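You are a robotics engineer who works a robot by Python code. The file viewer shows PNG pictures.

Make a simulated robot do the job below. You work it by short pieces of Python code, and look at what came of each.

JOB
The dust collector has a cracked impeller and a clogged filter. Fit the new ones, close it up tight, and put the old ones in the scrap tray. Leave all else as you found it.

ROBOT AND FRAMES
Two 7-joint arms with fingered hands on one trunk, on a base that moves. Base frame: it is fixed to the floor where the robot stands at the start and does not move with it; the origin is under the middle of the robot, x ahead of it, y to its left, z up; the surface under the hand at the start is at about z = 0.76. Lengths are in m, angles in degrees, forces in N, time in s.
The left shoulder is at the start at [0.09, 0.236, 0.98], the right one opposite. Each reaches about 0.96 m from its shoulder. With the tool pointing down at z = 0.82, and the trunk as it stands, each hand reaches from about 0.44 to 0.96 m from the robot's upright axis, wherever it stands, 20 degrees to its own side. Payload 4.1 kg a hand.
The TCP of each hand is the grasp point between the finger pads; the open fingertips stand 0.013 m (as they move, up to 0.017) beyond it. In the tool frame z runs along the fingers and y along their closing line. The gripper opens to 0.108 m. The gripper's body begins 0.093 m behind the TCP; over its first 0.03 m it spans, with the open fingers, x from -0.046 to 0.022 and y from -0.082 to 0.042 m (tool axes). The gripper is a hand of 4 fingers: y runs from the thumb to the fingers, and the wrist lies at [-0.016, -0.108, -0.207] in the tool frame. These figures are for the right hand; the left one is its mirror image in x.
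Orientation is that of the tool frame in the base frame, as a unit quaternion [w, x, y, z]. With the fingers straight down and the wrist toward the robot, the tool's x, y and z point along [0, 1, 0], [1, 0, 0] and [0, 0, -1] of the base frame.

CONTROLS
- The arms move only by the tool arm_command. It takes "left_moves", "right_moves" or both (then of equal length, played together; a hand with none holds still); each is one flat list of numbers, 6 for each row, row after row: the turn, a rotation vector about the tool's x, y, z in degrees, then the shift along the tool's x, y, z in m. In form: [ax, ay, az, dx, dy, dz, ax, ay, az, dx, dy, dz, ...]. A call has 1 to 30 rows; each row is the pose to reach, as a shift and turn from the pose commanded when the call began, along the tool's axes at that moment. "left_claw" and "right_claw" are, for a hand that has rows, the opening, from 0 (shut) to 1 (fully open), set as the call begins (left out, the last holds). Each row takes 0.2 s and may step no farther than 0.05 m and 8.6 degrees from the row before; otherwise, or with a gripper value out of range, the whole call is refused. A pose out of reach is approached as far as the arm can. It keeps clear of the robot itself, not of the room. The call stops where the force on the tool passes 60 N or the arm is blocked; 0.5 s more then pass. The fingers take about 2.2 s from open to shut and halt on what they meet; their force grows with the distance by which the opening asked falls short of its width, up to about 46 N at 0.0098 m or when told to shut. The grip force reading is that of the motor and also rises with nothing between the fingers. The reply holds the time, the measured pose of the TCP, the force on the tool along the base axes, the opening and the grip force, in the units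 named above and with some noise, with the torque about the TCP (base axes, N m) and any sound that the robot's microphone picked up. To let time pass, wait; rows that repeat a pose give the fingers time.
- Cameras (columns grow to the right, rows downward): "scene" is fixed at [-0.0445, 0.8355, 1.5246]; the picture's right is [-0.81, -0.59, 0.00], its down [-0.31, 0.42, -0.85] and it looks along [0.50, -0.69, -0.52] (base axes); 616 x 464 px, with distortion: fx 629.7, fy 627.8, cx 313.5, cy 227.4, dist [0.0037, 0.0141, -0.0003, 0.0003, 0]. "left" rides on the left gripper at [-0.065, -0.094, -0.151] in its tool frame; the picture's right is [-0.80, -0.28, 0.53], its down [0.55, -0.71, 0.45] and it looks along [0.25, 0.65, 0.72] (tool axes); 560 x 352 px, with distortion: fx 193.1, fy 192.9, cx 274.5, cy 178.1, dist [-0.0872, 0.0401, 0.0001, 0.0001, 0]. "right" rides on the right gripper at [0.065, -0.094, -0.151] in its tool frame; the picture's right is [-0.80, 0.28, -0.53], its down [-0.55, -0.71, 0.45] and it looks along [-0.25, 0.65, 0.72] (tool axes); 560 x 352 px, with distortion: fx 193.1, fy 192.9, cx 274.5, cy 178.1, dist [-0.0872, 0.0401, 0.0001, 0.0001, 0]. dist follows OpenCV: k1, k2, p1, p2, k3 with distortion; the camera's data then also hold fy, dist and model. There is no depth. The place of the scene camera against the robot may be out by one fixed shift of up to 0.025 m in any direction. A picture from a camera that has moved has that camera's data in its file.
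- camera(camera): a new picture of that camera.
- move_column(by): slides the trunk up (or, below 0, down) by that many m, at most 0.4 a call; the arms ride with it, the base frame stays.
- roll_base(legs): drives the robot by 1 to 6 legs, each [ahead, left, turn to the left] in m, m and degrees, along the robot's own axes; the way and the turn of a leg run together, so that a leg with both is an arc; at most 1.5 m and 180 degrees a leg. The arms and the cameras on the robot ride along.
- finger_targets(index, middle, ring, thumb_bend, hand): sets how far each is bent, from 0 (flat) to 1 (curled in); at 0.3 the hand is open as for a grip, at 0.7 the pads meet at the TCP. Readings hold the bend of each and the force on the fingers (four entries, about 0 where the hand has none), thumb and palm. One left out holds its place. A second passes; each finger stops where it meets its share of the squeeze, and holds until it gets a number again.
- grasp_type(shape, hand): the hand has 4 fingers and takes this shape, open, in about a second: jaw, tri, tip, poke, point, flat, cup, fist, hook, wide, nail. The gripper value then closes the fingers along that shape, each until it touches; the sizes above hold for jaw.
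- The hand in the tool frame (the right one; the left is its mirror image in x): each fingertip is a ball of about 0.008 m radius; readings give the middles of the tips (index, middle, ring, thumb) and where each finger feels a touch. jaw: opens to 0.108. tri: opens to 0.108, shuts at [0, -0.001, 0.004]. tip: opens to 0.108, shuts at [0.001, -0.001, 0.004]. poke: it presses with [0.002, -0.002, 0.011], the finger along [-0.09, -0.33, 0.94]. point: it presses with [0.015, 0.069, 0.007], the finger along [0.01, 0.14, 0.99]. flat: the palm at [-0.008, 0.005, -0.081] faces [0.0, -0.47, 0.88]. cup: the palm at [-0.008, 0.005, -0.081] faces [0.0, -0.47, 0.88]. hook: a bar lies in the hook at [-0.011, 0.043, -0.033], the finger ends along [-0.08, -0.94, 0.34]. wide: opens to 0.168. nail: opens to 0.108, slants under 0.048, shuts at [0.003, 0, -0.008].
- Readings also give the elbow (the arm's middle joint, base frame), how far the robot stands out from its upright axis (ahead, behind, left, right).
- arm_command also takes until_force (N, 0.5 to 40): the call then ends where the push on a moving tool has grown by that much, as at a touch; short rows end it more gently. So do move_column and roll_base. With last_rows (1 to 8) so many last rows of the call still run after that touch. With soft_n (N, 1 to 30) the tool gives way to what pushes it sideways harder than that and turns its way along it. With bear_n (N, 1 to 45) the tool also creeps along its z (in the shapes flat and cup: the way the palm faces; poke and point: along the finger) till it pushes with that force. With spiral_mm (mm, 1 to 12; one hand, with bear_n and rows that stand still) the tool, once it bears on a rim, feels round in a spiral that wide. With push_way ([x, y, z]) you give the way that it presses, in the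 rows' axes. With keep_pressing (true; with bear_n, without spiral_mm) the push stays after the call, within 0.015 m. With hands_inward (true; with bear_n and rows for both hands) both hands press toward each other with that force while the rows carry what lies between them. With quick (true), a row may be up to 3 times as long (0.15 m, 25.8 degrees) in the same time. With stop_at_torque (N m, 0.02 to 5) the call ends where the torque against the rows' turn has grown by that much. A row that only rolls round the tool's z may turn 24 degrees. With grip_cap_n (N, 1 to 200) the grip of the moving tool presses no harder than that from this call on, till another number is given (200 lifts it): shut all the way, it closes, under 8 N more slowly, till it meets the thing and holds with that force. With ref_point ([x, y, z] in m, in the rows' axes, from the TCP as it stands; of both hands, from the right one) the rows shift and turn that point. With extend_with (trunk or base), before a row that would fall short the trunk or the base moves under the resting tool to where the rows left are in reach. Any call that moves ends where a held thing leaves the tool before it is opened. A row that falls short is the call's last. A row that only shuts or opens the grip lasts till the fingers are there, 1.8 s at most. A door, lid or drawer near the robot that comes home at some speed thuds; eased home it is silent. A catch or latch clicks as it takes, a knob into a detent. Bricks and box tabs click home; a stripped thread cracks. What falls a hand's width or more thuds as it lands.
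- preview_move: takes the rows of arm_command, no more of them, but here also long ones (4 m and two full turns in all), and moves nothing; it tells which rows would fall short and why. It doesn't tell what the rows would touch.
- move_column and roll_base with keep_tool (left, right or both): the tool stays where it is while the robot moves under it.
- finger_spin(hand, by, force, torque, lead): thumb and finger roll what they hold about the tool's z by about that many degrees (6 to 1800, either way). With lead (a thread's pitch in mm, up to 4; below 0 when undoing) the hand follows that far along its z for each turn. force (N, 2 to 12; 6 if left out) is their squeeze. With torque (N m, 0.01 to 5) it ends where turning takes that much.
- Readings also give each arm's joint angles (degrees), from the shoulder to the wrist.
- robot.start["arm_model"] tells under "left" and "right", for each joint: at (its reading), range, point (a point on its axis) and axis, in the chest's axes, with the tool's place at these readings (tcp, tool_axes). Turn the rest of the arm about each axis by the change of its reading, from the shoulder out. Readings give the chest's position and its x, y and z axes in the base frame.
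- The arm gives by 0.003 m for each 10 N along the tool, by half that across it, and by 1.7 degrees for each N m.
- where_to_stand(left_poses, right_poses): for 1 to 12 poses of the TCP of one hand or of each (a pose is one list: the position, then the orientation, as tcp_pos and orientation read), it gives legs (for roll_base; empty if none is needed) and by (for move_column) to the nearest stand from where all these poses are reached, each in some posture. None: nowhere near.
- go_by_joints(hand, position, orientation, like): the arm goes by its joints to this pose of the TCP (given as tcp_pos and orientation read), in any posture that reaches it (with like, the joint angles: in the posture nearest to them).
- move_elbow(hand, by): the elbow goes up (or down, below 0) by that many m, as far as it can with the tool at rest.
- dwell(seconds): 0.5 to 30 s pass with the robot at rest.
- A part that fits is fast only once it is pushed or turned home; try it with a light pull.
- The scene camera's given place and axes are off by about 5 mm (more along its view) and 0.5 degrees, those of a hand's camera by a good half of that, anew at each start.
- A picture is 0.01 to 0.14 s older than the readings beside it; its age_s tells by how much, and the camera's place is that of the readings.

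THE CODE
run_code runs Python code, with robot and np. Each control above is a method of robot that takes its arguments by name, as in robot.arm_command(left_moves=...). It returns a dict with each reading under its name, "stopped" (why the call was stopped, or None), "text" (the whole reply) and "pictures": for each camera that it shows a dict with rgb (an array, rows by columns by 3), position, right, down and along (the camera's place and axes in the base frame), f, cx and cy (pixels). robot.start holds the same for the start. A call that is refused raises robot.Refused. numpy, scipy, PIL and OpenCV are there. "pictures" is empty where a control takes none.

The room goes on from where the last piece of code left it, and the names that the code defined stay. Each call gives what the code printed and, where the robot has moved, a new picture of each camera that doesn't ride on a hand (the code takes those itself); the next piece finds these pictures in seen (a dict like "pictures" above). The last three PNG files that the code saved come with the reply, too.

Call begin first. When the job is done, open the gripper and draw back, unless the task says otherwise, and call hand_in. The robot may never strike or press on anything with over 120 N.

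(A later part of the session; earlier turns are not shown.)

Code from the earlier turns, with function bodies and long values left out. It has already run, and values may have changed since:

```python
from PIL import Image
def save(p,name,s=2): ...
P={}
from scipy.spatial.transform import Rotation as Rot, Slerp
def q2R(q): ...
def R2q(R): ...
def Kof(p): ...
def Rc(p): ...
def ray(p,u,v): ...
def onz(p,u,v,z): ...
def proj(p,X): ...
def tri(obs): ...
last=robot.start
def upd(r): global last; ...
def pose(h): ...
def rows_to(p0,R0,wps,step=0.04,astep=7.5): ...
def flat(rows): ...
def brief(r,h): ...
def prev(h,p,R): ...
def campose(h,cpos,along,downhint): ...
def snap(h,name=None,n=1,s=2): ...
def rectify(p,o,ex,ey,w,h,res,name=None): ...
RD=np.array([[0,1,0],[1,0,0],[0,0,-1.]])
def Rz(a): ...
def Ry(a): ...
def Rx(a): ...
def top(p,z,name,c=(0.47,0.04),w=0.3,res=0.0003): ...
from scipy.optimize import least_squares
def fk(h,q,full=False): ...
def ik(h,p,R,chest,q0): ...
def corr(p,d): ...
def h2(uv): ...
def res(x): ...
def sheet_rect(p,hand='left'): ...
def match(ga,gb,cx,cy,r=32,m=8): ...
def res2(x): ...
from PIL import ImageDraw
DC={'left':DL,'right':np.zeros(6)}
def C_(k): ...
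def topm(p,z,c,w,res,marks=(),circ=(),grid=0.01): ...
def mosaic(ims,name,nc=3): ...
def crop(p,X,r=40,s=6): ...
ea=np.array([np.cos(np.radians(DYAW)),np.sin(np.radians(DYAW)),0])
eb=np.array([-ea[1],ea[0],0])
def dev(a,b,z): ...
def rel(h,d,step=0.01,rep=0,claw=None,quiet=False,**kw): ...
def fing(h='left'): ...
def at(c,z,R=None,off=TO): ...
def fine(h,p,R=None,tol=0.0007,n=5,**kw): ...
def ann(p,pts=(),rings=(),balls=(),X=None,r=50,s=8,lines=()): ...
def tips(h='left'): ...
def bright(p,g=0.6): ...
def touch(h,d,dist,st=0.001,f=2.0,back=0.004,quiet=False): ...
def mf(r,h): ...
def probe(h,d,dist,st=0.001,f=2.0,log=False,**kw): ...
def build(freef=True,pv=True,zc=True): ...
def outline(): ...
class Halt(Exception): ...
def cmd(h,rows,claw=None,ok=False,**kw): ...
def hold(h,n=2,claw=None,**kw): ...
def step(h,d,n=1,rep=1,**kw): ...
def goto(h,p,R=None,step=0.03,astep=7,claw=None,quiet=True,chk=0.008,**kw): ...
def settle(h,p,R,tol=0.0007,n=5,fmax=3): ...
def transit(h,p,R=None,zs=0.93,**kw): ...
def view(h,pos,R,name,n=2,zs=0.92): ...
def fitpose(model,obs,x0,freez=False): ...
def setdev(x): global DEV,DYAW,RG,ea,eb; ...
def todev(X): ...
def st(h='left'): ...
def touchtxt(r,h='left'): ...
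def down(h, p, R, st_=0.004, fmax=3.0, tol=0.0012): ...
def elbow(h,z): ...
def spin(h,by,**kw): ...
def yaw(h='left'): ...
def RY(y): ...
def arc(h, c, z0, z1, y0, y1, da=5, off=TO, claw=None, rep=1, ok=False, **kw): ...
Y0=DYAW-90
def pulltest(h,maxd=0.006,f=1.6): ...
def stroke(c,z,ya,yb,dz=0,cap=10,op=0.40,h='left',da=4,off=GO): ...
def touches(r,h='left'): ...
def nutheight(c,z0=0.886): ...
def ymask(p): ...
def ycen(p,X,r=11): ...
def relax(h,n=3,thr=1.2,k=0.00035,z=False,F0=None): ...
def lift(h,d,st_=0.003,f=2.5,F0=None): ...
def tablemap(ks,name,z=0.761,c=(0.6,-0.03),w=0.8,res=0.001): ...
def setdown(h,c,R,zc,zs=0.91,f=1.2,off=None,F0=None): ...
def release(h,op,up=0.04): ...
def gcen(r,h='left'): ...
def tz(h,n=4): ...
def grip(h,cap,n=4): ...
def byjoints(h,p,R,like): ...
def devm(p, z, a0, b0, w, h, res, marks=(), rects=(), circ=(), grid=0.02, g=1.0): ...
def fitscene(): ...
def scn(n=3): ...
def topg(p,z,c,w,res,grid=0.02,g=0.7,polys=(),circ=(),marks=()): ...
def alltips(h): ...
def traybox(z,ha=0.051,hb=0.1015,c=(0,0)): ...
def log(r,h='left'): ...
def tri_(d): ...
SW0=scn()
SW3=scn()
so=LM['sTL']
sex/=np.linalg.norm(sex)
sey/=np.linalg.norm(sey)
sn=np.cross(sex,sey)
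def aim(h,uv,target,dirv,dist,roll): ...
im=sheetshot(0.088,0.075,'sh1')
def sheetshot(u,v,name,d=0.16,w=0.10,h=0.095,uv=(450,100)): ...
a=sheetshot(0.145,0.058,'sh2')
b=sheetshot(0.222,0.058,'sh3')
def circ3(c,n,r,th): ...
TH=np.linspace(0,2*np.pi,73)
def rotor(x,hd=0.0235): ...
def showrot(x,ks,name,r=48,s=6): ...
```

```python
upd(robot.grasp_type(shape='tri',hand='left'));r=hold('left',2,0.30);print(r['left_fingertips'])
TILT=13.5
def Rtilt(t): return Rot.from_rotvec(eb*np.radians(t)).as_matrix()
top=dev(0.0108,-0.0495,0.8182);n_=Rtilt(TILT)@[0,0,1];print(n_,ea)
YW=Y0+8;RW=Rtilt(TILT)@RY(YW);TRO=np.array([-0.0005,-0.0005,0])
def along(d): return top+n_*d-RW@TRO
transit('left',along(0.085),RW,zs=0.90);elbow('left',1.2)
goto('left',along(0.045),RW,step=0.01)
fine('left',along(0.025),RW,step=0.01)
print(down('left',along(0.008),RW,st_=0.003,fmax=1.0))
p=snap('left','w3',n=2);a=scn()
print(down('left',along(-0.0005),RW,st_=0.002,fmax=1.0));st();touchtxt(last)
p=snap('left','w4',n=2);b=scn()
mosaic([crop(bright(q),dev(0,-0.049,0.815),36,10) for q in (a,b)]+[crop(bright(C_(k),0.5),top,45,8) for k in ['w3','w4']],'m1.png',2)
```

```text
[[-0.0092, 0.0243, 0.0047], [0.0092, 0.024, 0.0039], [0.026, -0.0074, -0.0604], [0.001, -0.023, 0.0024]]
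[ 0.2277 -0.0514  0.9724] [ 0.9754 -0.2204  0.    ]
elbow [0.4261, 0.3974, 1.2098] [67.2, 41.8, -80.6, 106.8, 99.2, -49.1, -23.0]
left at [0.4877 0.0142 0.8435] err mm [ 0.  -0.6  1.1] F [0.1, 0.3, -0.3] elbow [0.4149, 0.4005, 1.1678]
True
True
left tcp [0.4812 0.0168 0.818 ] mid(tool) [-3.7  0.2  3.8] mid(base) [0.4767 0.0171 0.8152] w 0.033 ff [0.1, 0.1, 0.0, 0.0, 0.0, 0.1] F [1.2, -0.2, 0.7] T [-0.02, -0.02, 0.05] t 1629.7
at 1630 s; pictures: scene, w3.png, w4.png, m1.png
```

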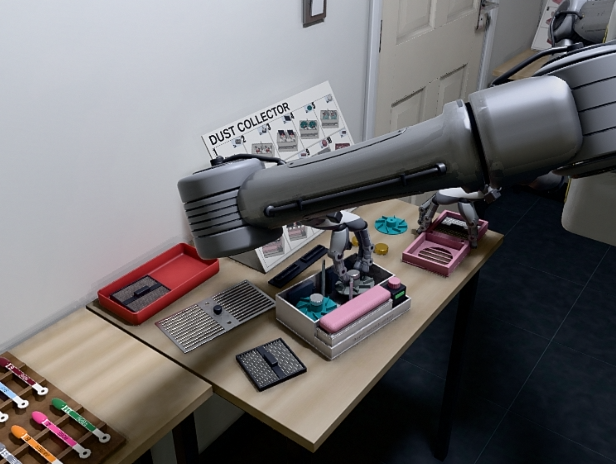

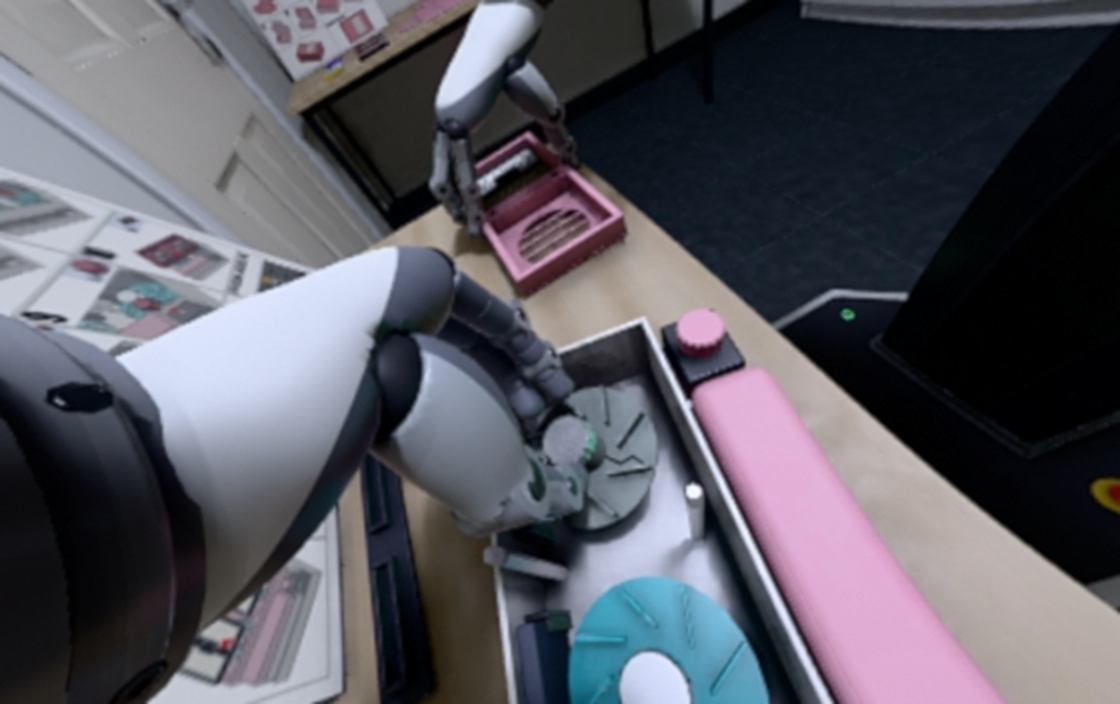

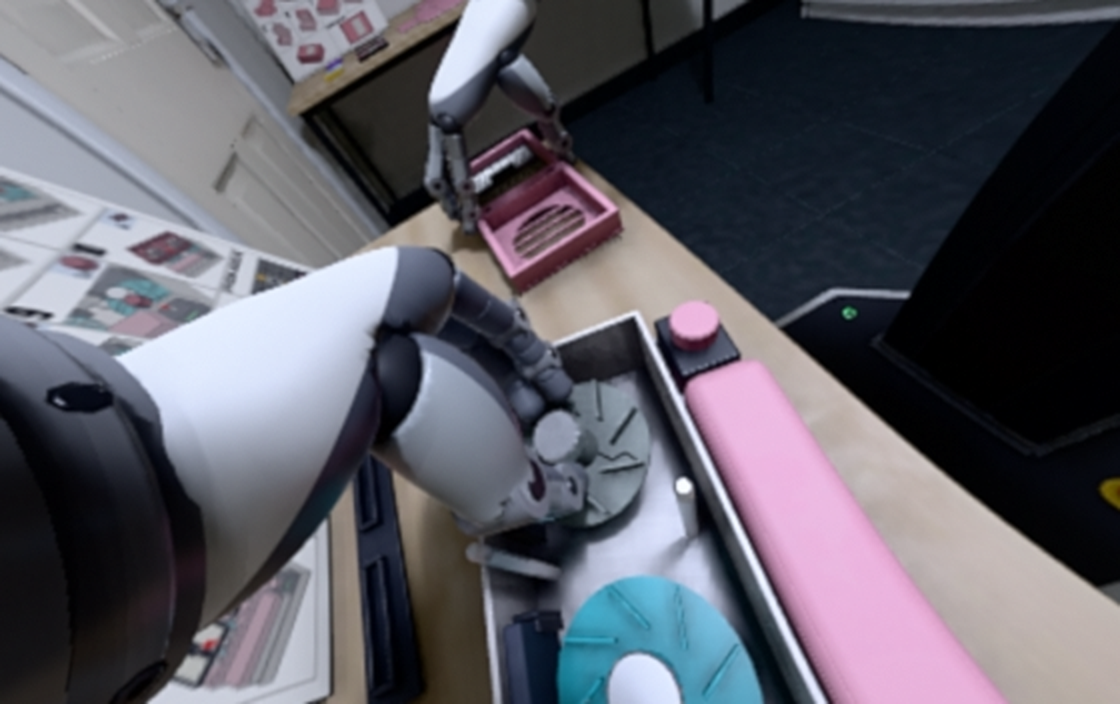

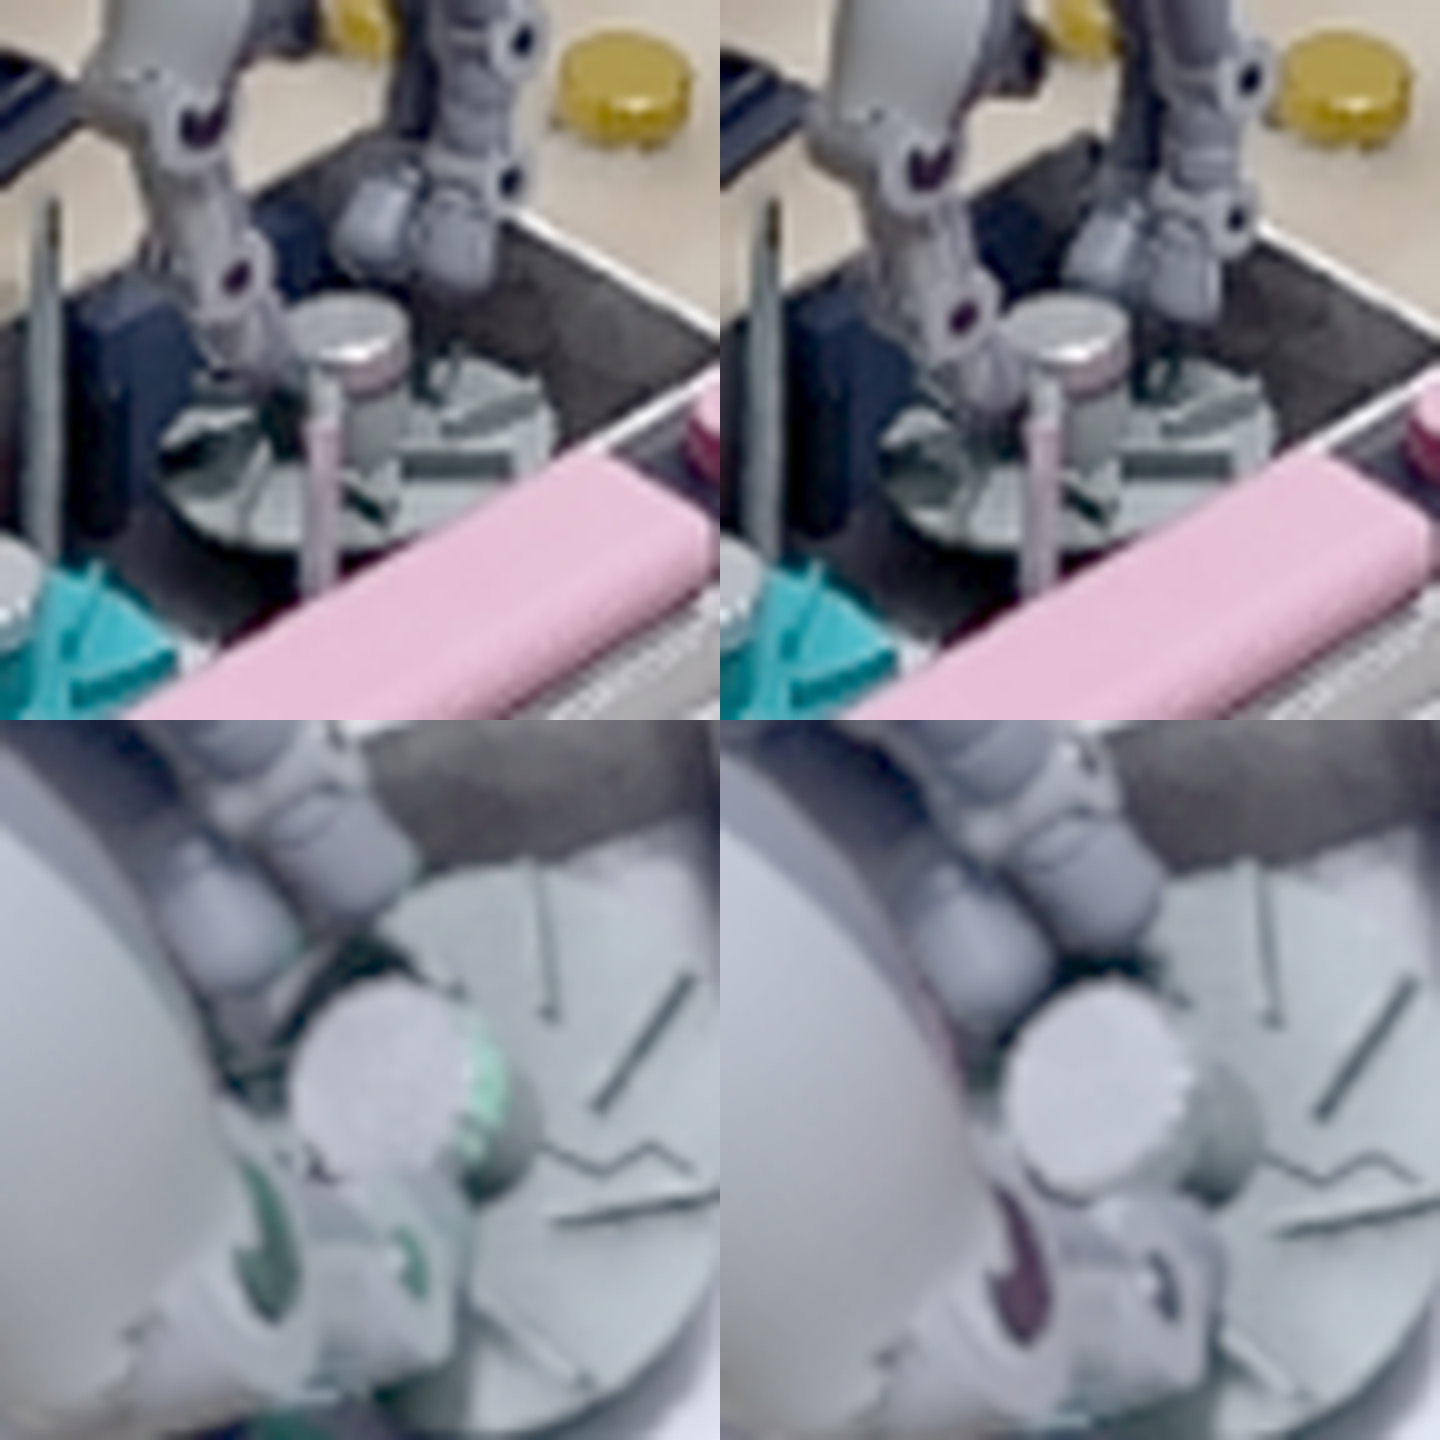

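```python
r=hold('left',10,0.0,grip_cap_n=5);log(r);touchtxt(r)
r=grip('left',12,6);log(r);touchtxt(r)
def tiltnow(h='left'):
    z=-pose(h)[1][:,2];return np.degrees(np.arctan2(z@ea,z[2])),np.degrees(np.arctan2(z@eb,z[2]))
def turn(h,rv,piv,d=(0,0,0),n=1,rep=3,**kw):
    # rotate by rv (base axes, degrees) about the base point piv, plus a shift d; relative to the commanded pose
    p0,R0=pose(h);rows=[]
    for i in range(1,n+1):
        Q=Rot.from_rotvec(np.radians(np.array(rv))*i/n).as_matrix();p=np.array(piv)+Q@(p0-piv)+np.array(d)*i/n
        rows.append(list(np.degrees(Rot.from_matrix(R0.T@Q@R0).as_rotvec()))+list(R0.T@(p-p0)))
    return cmd(h,rows+[rows[-1]]*rep,**kw)
piv=top-n_*0.0515+0.018*(Rtilt(TILT)@ea);print(todev(piv))
r=step('left',ea*0.001+[0,0,0.0006],1,3);log(r)
for i in range(9):
    r=turn('left',-eb*1.5,piv,d=ea*(0.0003 if i<3 else 0));F=mf(r,'left')
    print(np.round(tiltnow(),1),todev(pose('left')[0]),'Fdev',np.array([F@ea,F@eb,F[2]]).round(1),r['left_torque'],r['left_finger forces'],r['left_grip_width'])
    if np.linalg.norm(F)>3.5: break
touchtxt(r)
p=snap('left','w5',n=2);b=scn()
mosaic([crop(bright(b),dev(0,-0.049,0.815),36,10),crop(bright(C_('w5'),0.5),top,45,8)],'m1.png',2)
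```

```text
yaw -94.8 tcp [0.4812 0.0169 0.8179] mid [0.4768 0.0197 0.8152] mid_t [-3.8 -2.3  3.8] w 0.0144 ff [3.1, 2.9, 0.0] 5.6 F [0.  0.3 0.2] T [0.0, -0.02, 0.0]
left_touch: [[-0.0061, 0.0093, 0.0029], [0.0076, 0.0101, 0.0042], -, [0.0017, -0.0129, 0.0027]]
yaw -94.8 tcp [0.4812 0.0169 0.8177] mid [0.4755 0.0197 0.8158] mid_t [-5.4 -2.2  3.3] w 0.0145 ff [5.3, 6.5, 0.1] 11.7 F [ 0.2  0.3 -0. ] T [0.02, -0.03, 0.03]
left_touch: [[-0.0072, 0.0086, 0.0037], [0.0082, 0.0104, 0.0034], -, [0.0027, -0.0123, 0.003]]
[ 0.0163 -0.0495  0.7639]
yaw -94.8 tcp [0.4812 0.0169 0.8177] mid [0.4755 0.0197 0.8158] mid_t [-5.4 -2.2  3.3] w 0.0147 ff [5.6, 6.8, 0.1] 12.1 F [0.1 0.1 0.4] T [-0.04, -0.03, 0.01]
[11.8 -0.1] [ 0.0105 -0.0492  0.82  ] Fdev [ 0.   0.8 -0.1] [0.01, -0.04, 0.03] [5.6, 6.9, 0.1, 0.0, 12.3, 0.0] 0.0148
[10.7 -0. ] [ 0.0087 -0.0504  0.8194] Fdev [ 0.5  0.5 -0. ] [-0.02, 0.0, -0.03] [5.8, 6.9, 0.1, 0.1, 12.3, 0.1] 0.0151
[9.2 0.2] [ 0.0083 -0.0514  0.8194] Fdev [ 0.2  0.8 -0. ] [0.03, -0.01, -0.02] [6.2, 6.7, 0.0, 0.1, 12.5, 0.1] 0.0156
[ 7.6 -0.1] [ 0.0067 -0.0504  0.8197] Fdev [0.1 0.4 0.1] [0.0, 0.01, 0.0] [6.1, 7.0, 0.0, 0.0, 12.2, 0.0] 0.0155
[ 6.1 -0.1] [ 0.0053 -0.0499  0.819 ] Fdev [ 0.2  0.1 -0.2] [0.03, -0.05, -0.03] [5.8, 6.8, 0.0, 0.1, 11.8, 0.0] 0.0153
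[ 4.3 -0.1] [ 0.0018 -0.0509  0.8183] Fdev [0.3 0.2 0.1] [-0.05, 0.01, -0.02] [6.1, 7.0, 0.0, 0.0, 12.1, 0.0] 0.0154
[ 3.2 -0.2] [ 0.0022 -0.0504  0.8171] Fdev [ 0.3 -0.3 -0.1] [-0.05, 0.0, 0.03] [6.3, 6.9, 0.0, 0.0, 12.2, 0.0] 0.0153
[1.8 0.2] [ 0.0004 -0.0496  0.8174] Fdev [0.1 0.2 0.3] [-0.04, -0.03, 0.0] [6.2, 7.0, 0.0, 0.0, 12.1, 0.0] 0.0152
[ 0.  -0.1] [-0.0004 -0.0503  0.8173] Fdev [ 0.8 -0.1 -0.4] [-0.02, -0.03, 0.01] [6.2, 6.8, 0.0, 0.0, 12.0, 0.1] 0.015
left_touch: [[-0.0066, 0.0085, 0.0035], [0.0082, 0.0096, 0.0042], -, [0.0015, -0.0125, 0.0024]]
at 1648 s; pictures: scene, w5.png, m1.png
```

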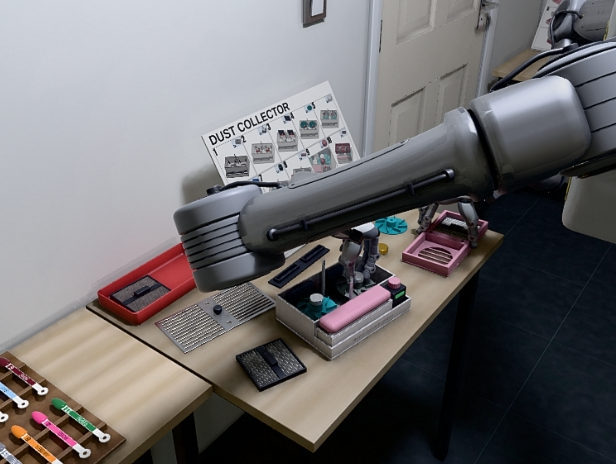

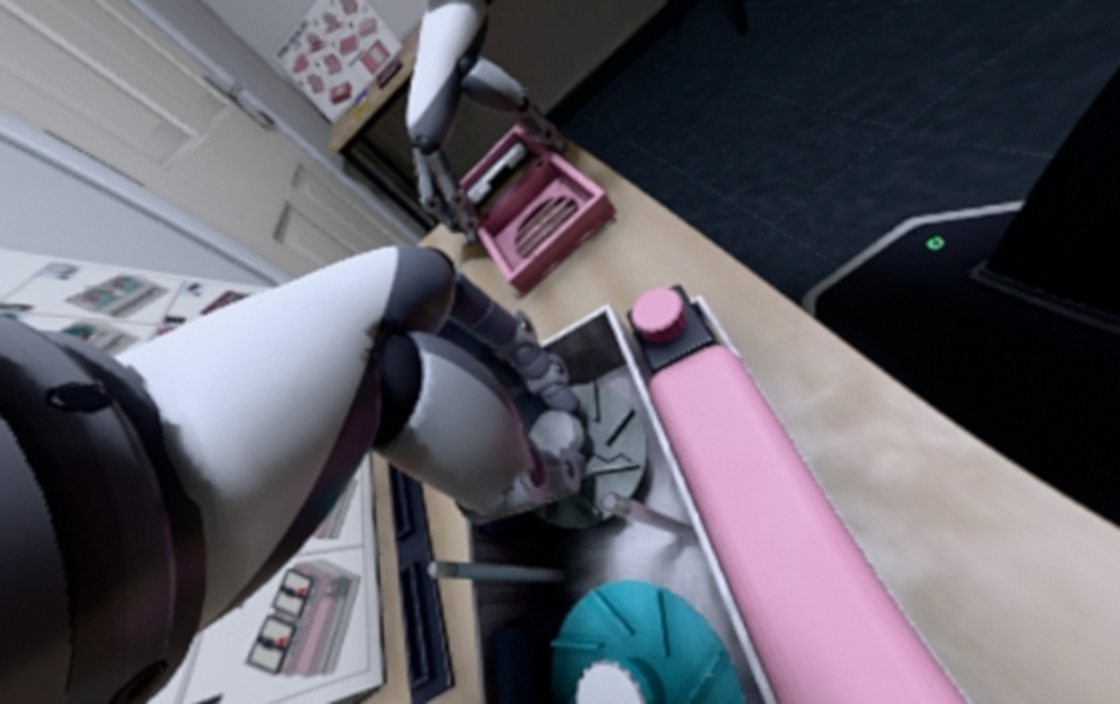

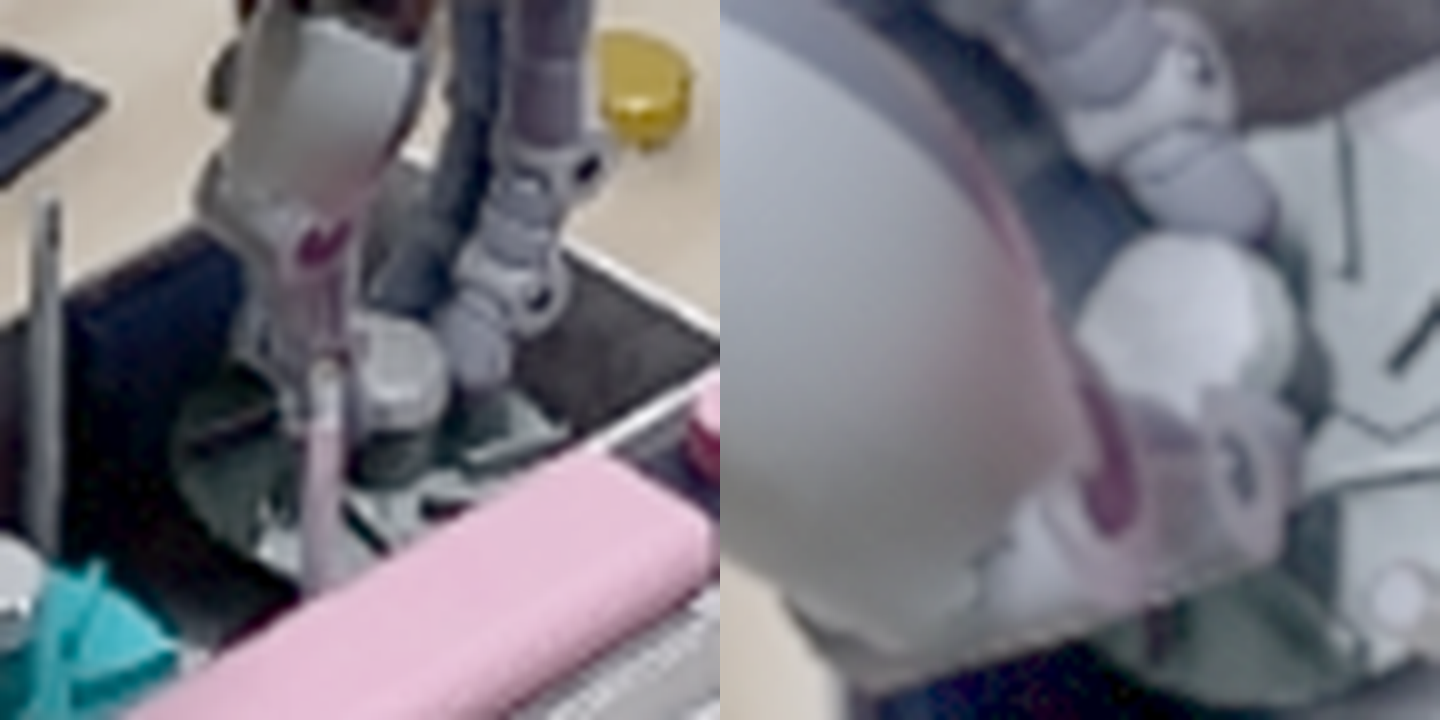

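```python
probe('left',[0,0,-1],0.008,st=0.0008,f=2.0,log=True);print(todev(pose('left')[0]));touchtxt(last)
hold('left',2,0.30,ok=True);goto('left',pose('left')[0]+[0,0,0.03],step=0.006,ok=True);goto('left',pose('left')[0]+[0,0,0.05])
hold('left',1,0.1)
view('left',[0.555,0.03,0.875],Rz(-40)@Ry(12)@RD,'j3',zs=0.90,n=4)
view('left',[0.535,0.065,0.885],Rz(-75)@Ry(-3)@RD,'j4',zs=0.89,n=4);elbow('left',1.25)
P['SW3']=scn(4);P['SW3']['h']='scene'
def rotor(x,hd=0.0235):
    n=np.array([0,0,1.])+np.tan(np.radians(x[3]))*ea+np.tan(np.radians(x[4]))*eb;n/=np.linalg.norm(n)
    top=dev(x[0],x[1],x[2]);return top,n,[circ3(top,n,0.012,TH),circ3(top-n*hd,n,0.038,TH),circ3(top-n*0.009,n,0.012,TH)]
showrot([0.0005,-0.0495,0.8150,0,0],['i3','i4','SW0','j3','j4','SW3'],'m1.png')
```

```text
[0.4708, 0.0198, 0.8161] [ 0.6 -0.4  1. ] [-0.01, -0.01, 0.01] [6.0, 7.0, 0.1, 0.1, 11.9, 0.0]
   [0.4703, 0.0198, 0.8161] [1.  0.3 2.5] [-0.05, -0.03, 0.06] [5.7, 6.8, 0.0, 0.0, 12.1, 0.0]
probe [0.4703 0.0198 0.8161] F [1.  0.3 2.5] T [-0.05, -0.03, 0.06] ff [5.7, 6.8, 0.0, 0.0, 12.1, 0.0] None
[-0.0008 -0.0489  0.8161]
left_touch: [[-0.0069, 0.008, 0.0046], [0.008, 0.0107, 0.0034], -, [0.0006, -0.0134, 0.002]]
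elbow [0.3928, 0.4643, 1.2477] [70.4, 53.7, -101.8, 116.8, 49.6, -21.0, 22.6]
at 1667 s; pictures: scene, j3.png, j4.png, m1.png
```

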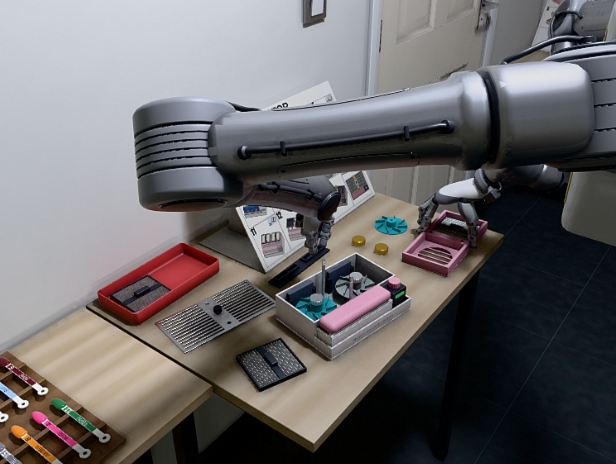

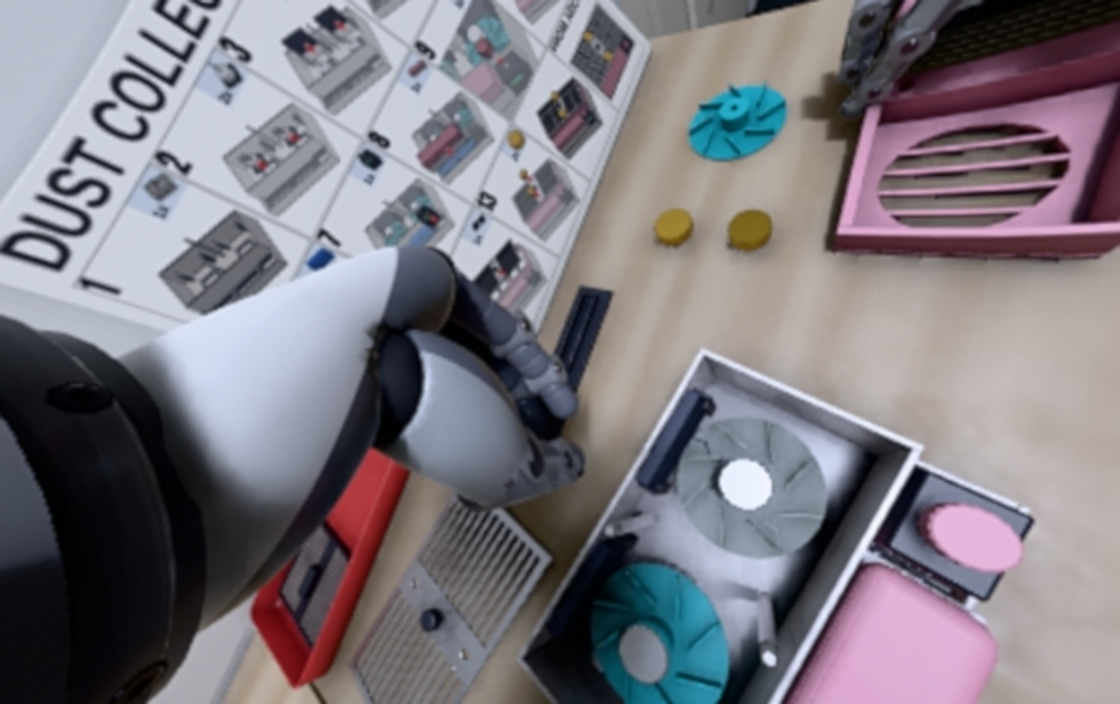

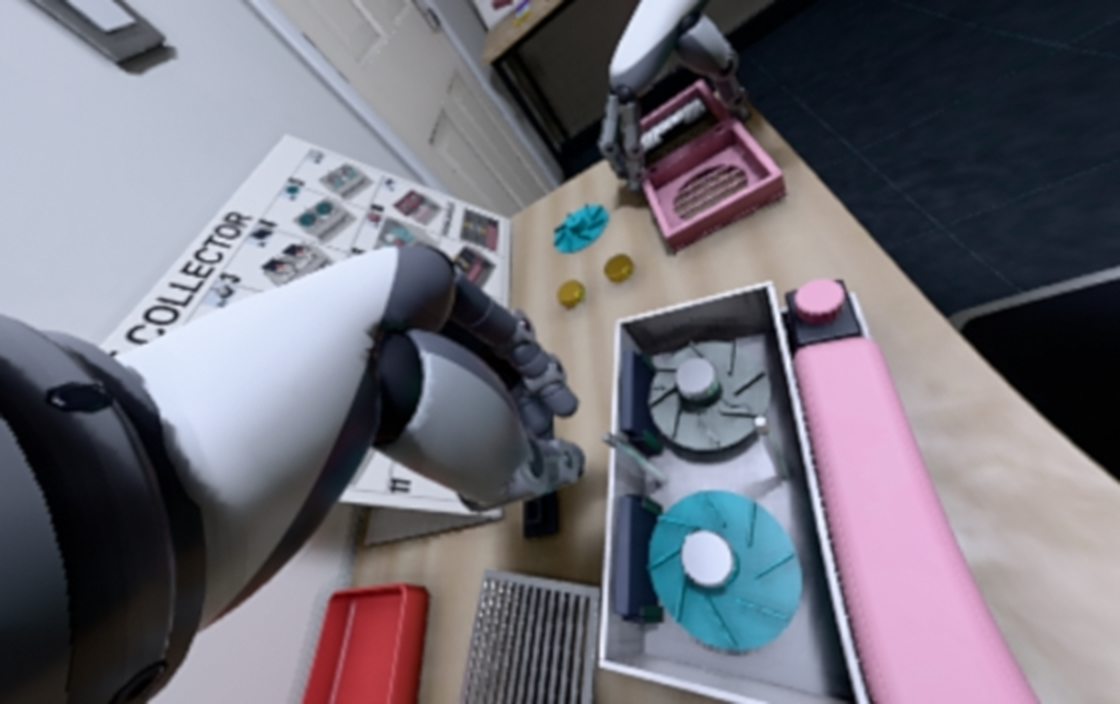

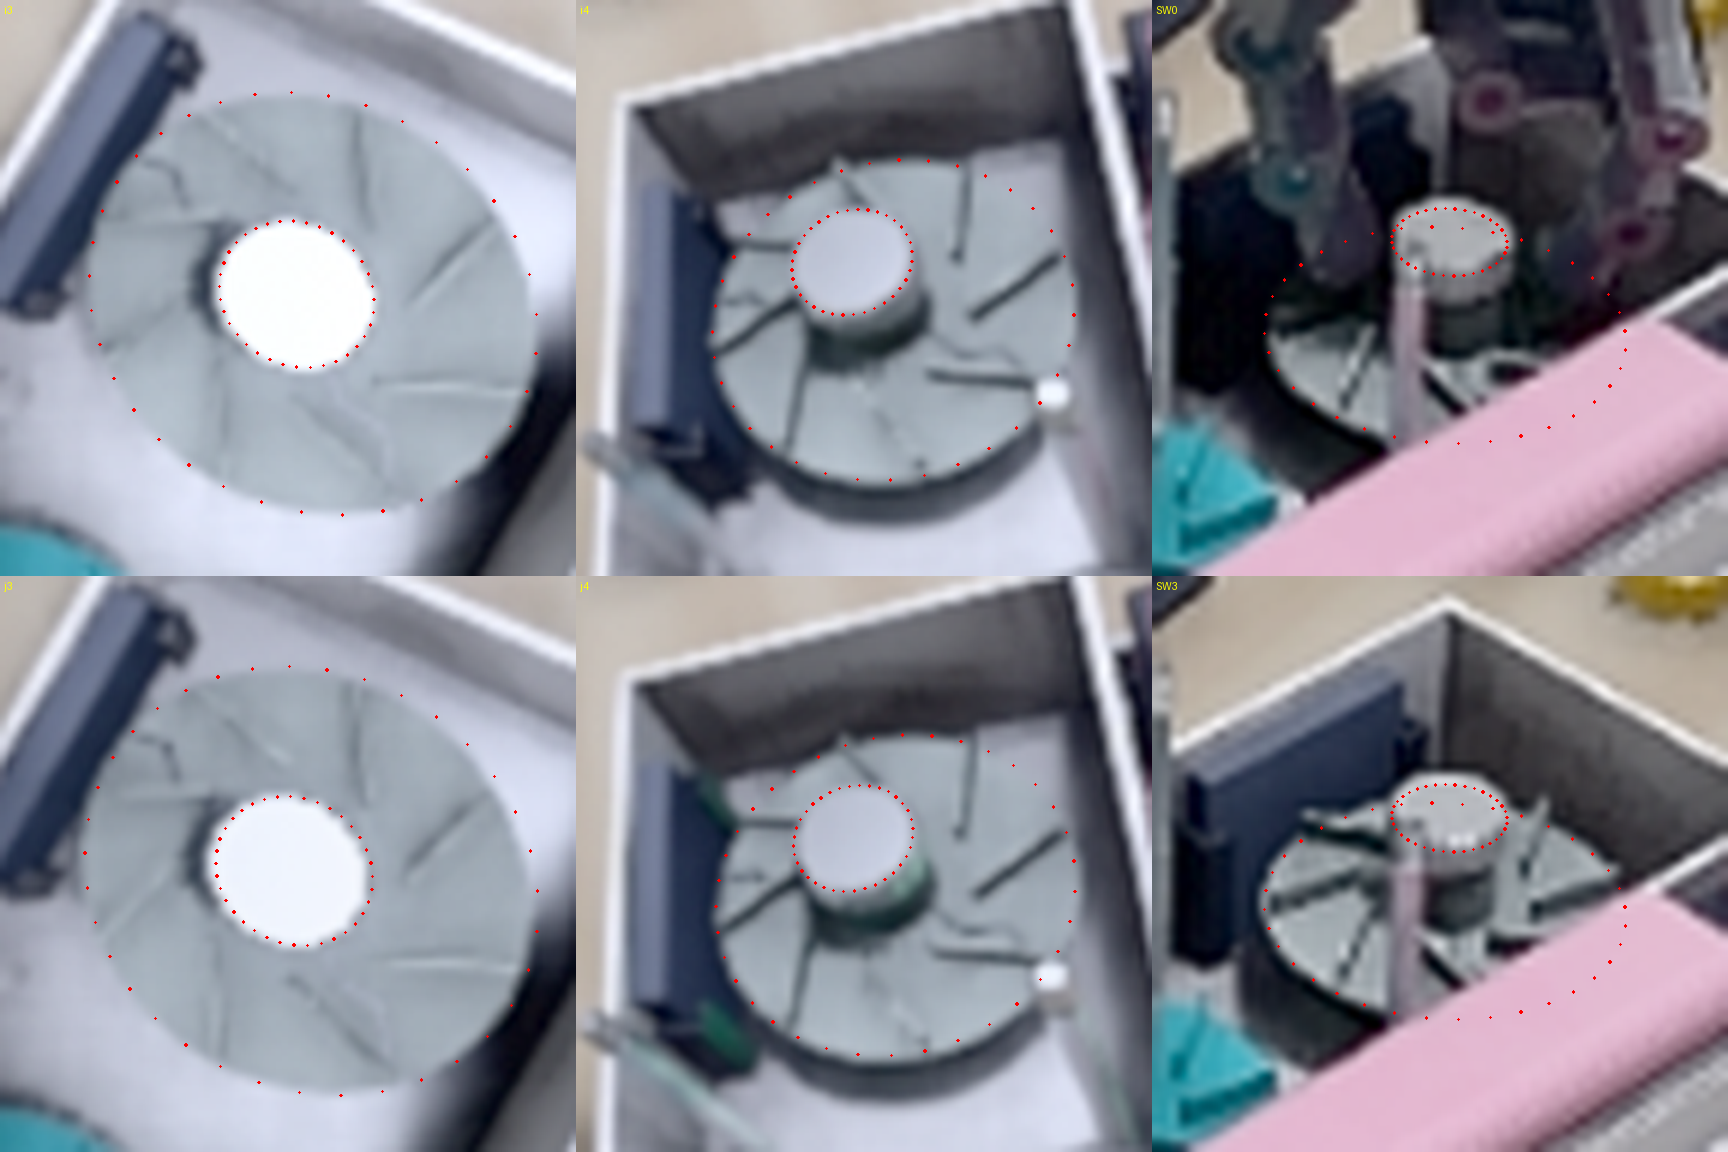

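```python
cW=np.array([0.4720,0.0192,0]);y=Y0-45;TRO=np.array([0.0005,-0.0005,0])
hold('left',1,0.26)
transit('left',at(cW,0.89,RY(y),TRO),RY(y),zs=0.89);elbow('left',1.22)
fine('left',at(cW,0.838,RY(y),TRO),RY(y),step=0.012)
print(down('left',at(cW,0.8150,RY(y),TRO),RY(y),st_=0.003,fmax=1.0));st();touchtxt(last)
r=hold('left',8,0.0,grip_cap_n=6);log(r);touchtxt(r)
r=grip('left',20,6);log(r);touchtxt(r)
def tcen(r,h='left',rad=0.012):
    t=r.get(h+'_touch');pts=np.array([t[i][:2] for i in (0,1,3) if t[i] is not None])
    s=least_squares(lambda c:np.linalg.norm(pts-c,axis=1)-rad,[0,0.]);return np.array([s.x[0],s.x[1],0])
def tcen2(h='left'):
    t=np.array(last[h+'_fingertips'])[[0,1,3],:2]
    s=least_squares(lambda c:np.linalg.norm(t-c[:2],axis=1)-c[2],[0,0.,0.02]);return np.array([s.x[0],s.x[1],0]),s.x[2]
g_=tcen(r);print(g_,tcen2());p,R=pose('left');print(p+R@g_)
r=hold('left',4,bear_n=3);log(r);z=pose('left')[0][2]
w0=r['left_grip_width']
for i in range(12):
    d=2 if i<8 else 4
    r=arc('left',cW,z,z,y,y+d,da=2,off=g_,rep=3,bear_n=3);y+=d;log(r)
    if abs(r['left_grip_width']-w0)>0.005 or np.linalg.norm(mf(r,'left')[:2])>4: print('odd');break
touchtxt(r)
p=snap('left','w1',n=2);SW1=scn()
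mosaic([crop(bright(q),dev(0,-0.049,0.80),30,12) for q in (P['SW3'],SW1)]+[devm(C_(k),0.792,0,-0.049,0.11,0.11,0.000153,g=0.6) for k in ['w0','w1']],'m1.png',2)
```

```text
elbow [0.4506, 0.3482, 1.2271] [74.2, 34.9, -97.2, 82.5, -54.4, 62.7, 76.6]
left at [0.4708 0.0203 0.8379] err mm [-0.5  0.9 -0.1] F [0.4, 0.0, -0.6] elbow [0.4418, 0.3378, 1.1937]
True
left tcp [0.4719 0.0207 0.8145] mid(tool) [-4.  -0.7  4.5] mid(base) [0.4704 0.0244 0.81  ] w 0.0261 ff [0.0, 0.0, 0.1, 0.0, 0.0, 0.0] F [-0.7, 0.3, -0.5] T [-0.02, -0.03, 0.0] t 1688.6
yaw -147.6 tcp [0.4719 0.0208 0.8145] mid [0.4705 0.0243 0.8109] mid_t [-3.8 -0.7  3.6] w 0.0166 ff [2.8, 2.5, 0.1] 6.1 F [0.6 0.5 0. ] T [0.0, 0.0, 0.02]
left_touch: [[-0.0065, 0.0104, 0.0041], [0.0071, 0.011, 0.0032], -, [0.0008, -0.0111, 0.0033]]
yaw -147.6 tcp [0.4718 0.0211 0.8145] mid [0.4704 0.025  0.8104] mid_t [-4.1 -0.9  4.1] w 0.0161 ff [8.8, 12.2, 0.0] 18.4 F [0.6 1.  0.2] T [0.03, -0.01, 0.06]
left_touch: [[-0.0055, 0.011, 0.0043], [0.0081, 0.0117, 0.0021], -, [0.0026, -0.0102, 0.0031]]
[0.0018 0.0016 0.    ] (array([0.0033, 0.0014, 0.    ]), np.float64(0.01683550706075877))
[0.4714 0.0187 0.8145]
yaw -147.6 tcp [0.4729 0.0216 0.8142] mid [0.4713 0.0267 0.8111] mid_t [-5.2 -1.4  3.1] w 0.0159 ff [8.6, 12.5, 0.0] 20.0 F [1.2 1.8 2.3] T [0.0, -0.01, 0.08]
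yaw -145.7 tcp [0.4725 0.0218 0.8138] mid [0.4712 0.0266 0.8104] mid_t [-4.7 -1.7  3.4] w 0.0159 ff [7.2, 12.1, 0.0] 18.9 F [2.1 1.7 2.5] T [0.02, 0.0, 0.05]
yaw -143.7 tcp [0.4723 0.0212 0.8133] mid [0.4709 0.026  0.81  ] mid_t [-4.7 -1.7  3.4] w 0.0155 ff [7.5, 12.1, 0.0] 19.1 F [1.9 1.6 3.1] T [0.02, 0.0, 0.03]
yaw -141.7 tcp [0.4708 0.0217 0.8127] mid [0.4692 0.026  0.8095] mid_t [-4.4 -1.4  3.2] w 0.0155 ff [8.9, 12.0, 0.1] 18.1 F [0.8 1.6 2.7] T [0.01, -0.02, -0.01]
yaw -139.8 tcp [0.4707 0.0219 0.8124] mid [0.4687 0.027  0.8094] mid_t [-5.2 -1.8  3. ] w 0.0154 ff [7.7, 13.1, 0.0] 18.6 F [0.4 1.7 2.4] T [-0.01, 0.02, 0.04]
yaw -137.9 tcp [0.4702 0.0221 0.8117] mid [0.468  0.0272 0.8088] mid_t [-5.2 -1.8  3. ] w 0.0151 ff [7.4, 12.4, 0.0] 18.8 F [0.6 1.9 3.4] T [-0.04, -0.02, 0.0]
yaw -135.9 tcp [0.4701 0.0222 0.8119] mid [0.4676 0.027  0.8089] mid_t [-5.2 -1.6  3. ] w 0.0159 ff [7.3, 12.7, 0.0] 18.3 F [-0.2  1.8  2.9] T [0.02, 0.04, -0.07]
yaw -133.7 tcp [0.47   0.0224 0.8119] mid [0.4681 0.0275 0.8093] mid_t [-4.9 -2.3  2.6] w 0.0153 ff [7.2, 12.6, 0.0] 18.1 F [-0.1  1.9  3.2] T [0.0, 0.03, -0.1]
yaw -131.8 tcp [0.4713 0.0218 0.8119] mid [0.4692 0.0268 0.8093] mid_t [-4.9 -2.3  2.6] w 0.0154 ff [6.3, 12.5, 0.0] 18.8 F [0.7 2.3 3.2] T [0.01, 0.0, -0.06]
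yaw -128.2 tcp [0.471  0.0218 0.8119] mid [0.4691 0.0263 0.808 ] mid_t [-4.2 -2.4  3.9] w 0.0148 ff [6.4, 12.4, 0.0] 17.9 F [-0.   1.9  2.5] T [0.02, 0.0, -0.16]
yaw -123.8 tcp [0.4709 0.0213 0.8121] mid [0.4681 0.0253 0.8086] mid_t [-4.6 -1.7  3.5] w 0.0147 ff [7.0, 12.9, 0.0] 18.5 F [-2.   2.2  3. ] T [0.02, -0.01, -0.08]
yaw -119.8 tcp [0.4692 0.0204 0.8129] mid [0.4661 0.0242 0.8094] mid_t [-4.6 -1.7  3.5] w 0.0147 ff [6.9, 12.9, 0.0] 18.0 F [-2.2  1.6  2.8] T [0.01, 0.0, -0.07]
yaw -115.9 tcp [0.4694 0.0204 0.8124] mid [0.4661 0.0239 0.8089] mid_t [-4.6 -1.7  3.5] w 0.0158 ff [6.1, 13.1, 0.1] 18.0 F [-1.3  1.6  2.5] T [-0.01, 0.04, -0.07]
left_touch: [[-0.0061, 0.0066, 0.0031], [0.0077, 0.0116, 0.0032], -, [0.0008, -0.01, 0.0026]]
at 1711 s; pictures: scene, w1.png, m1.png
```

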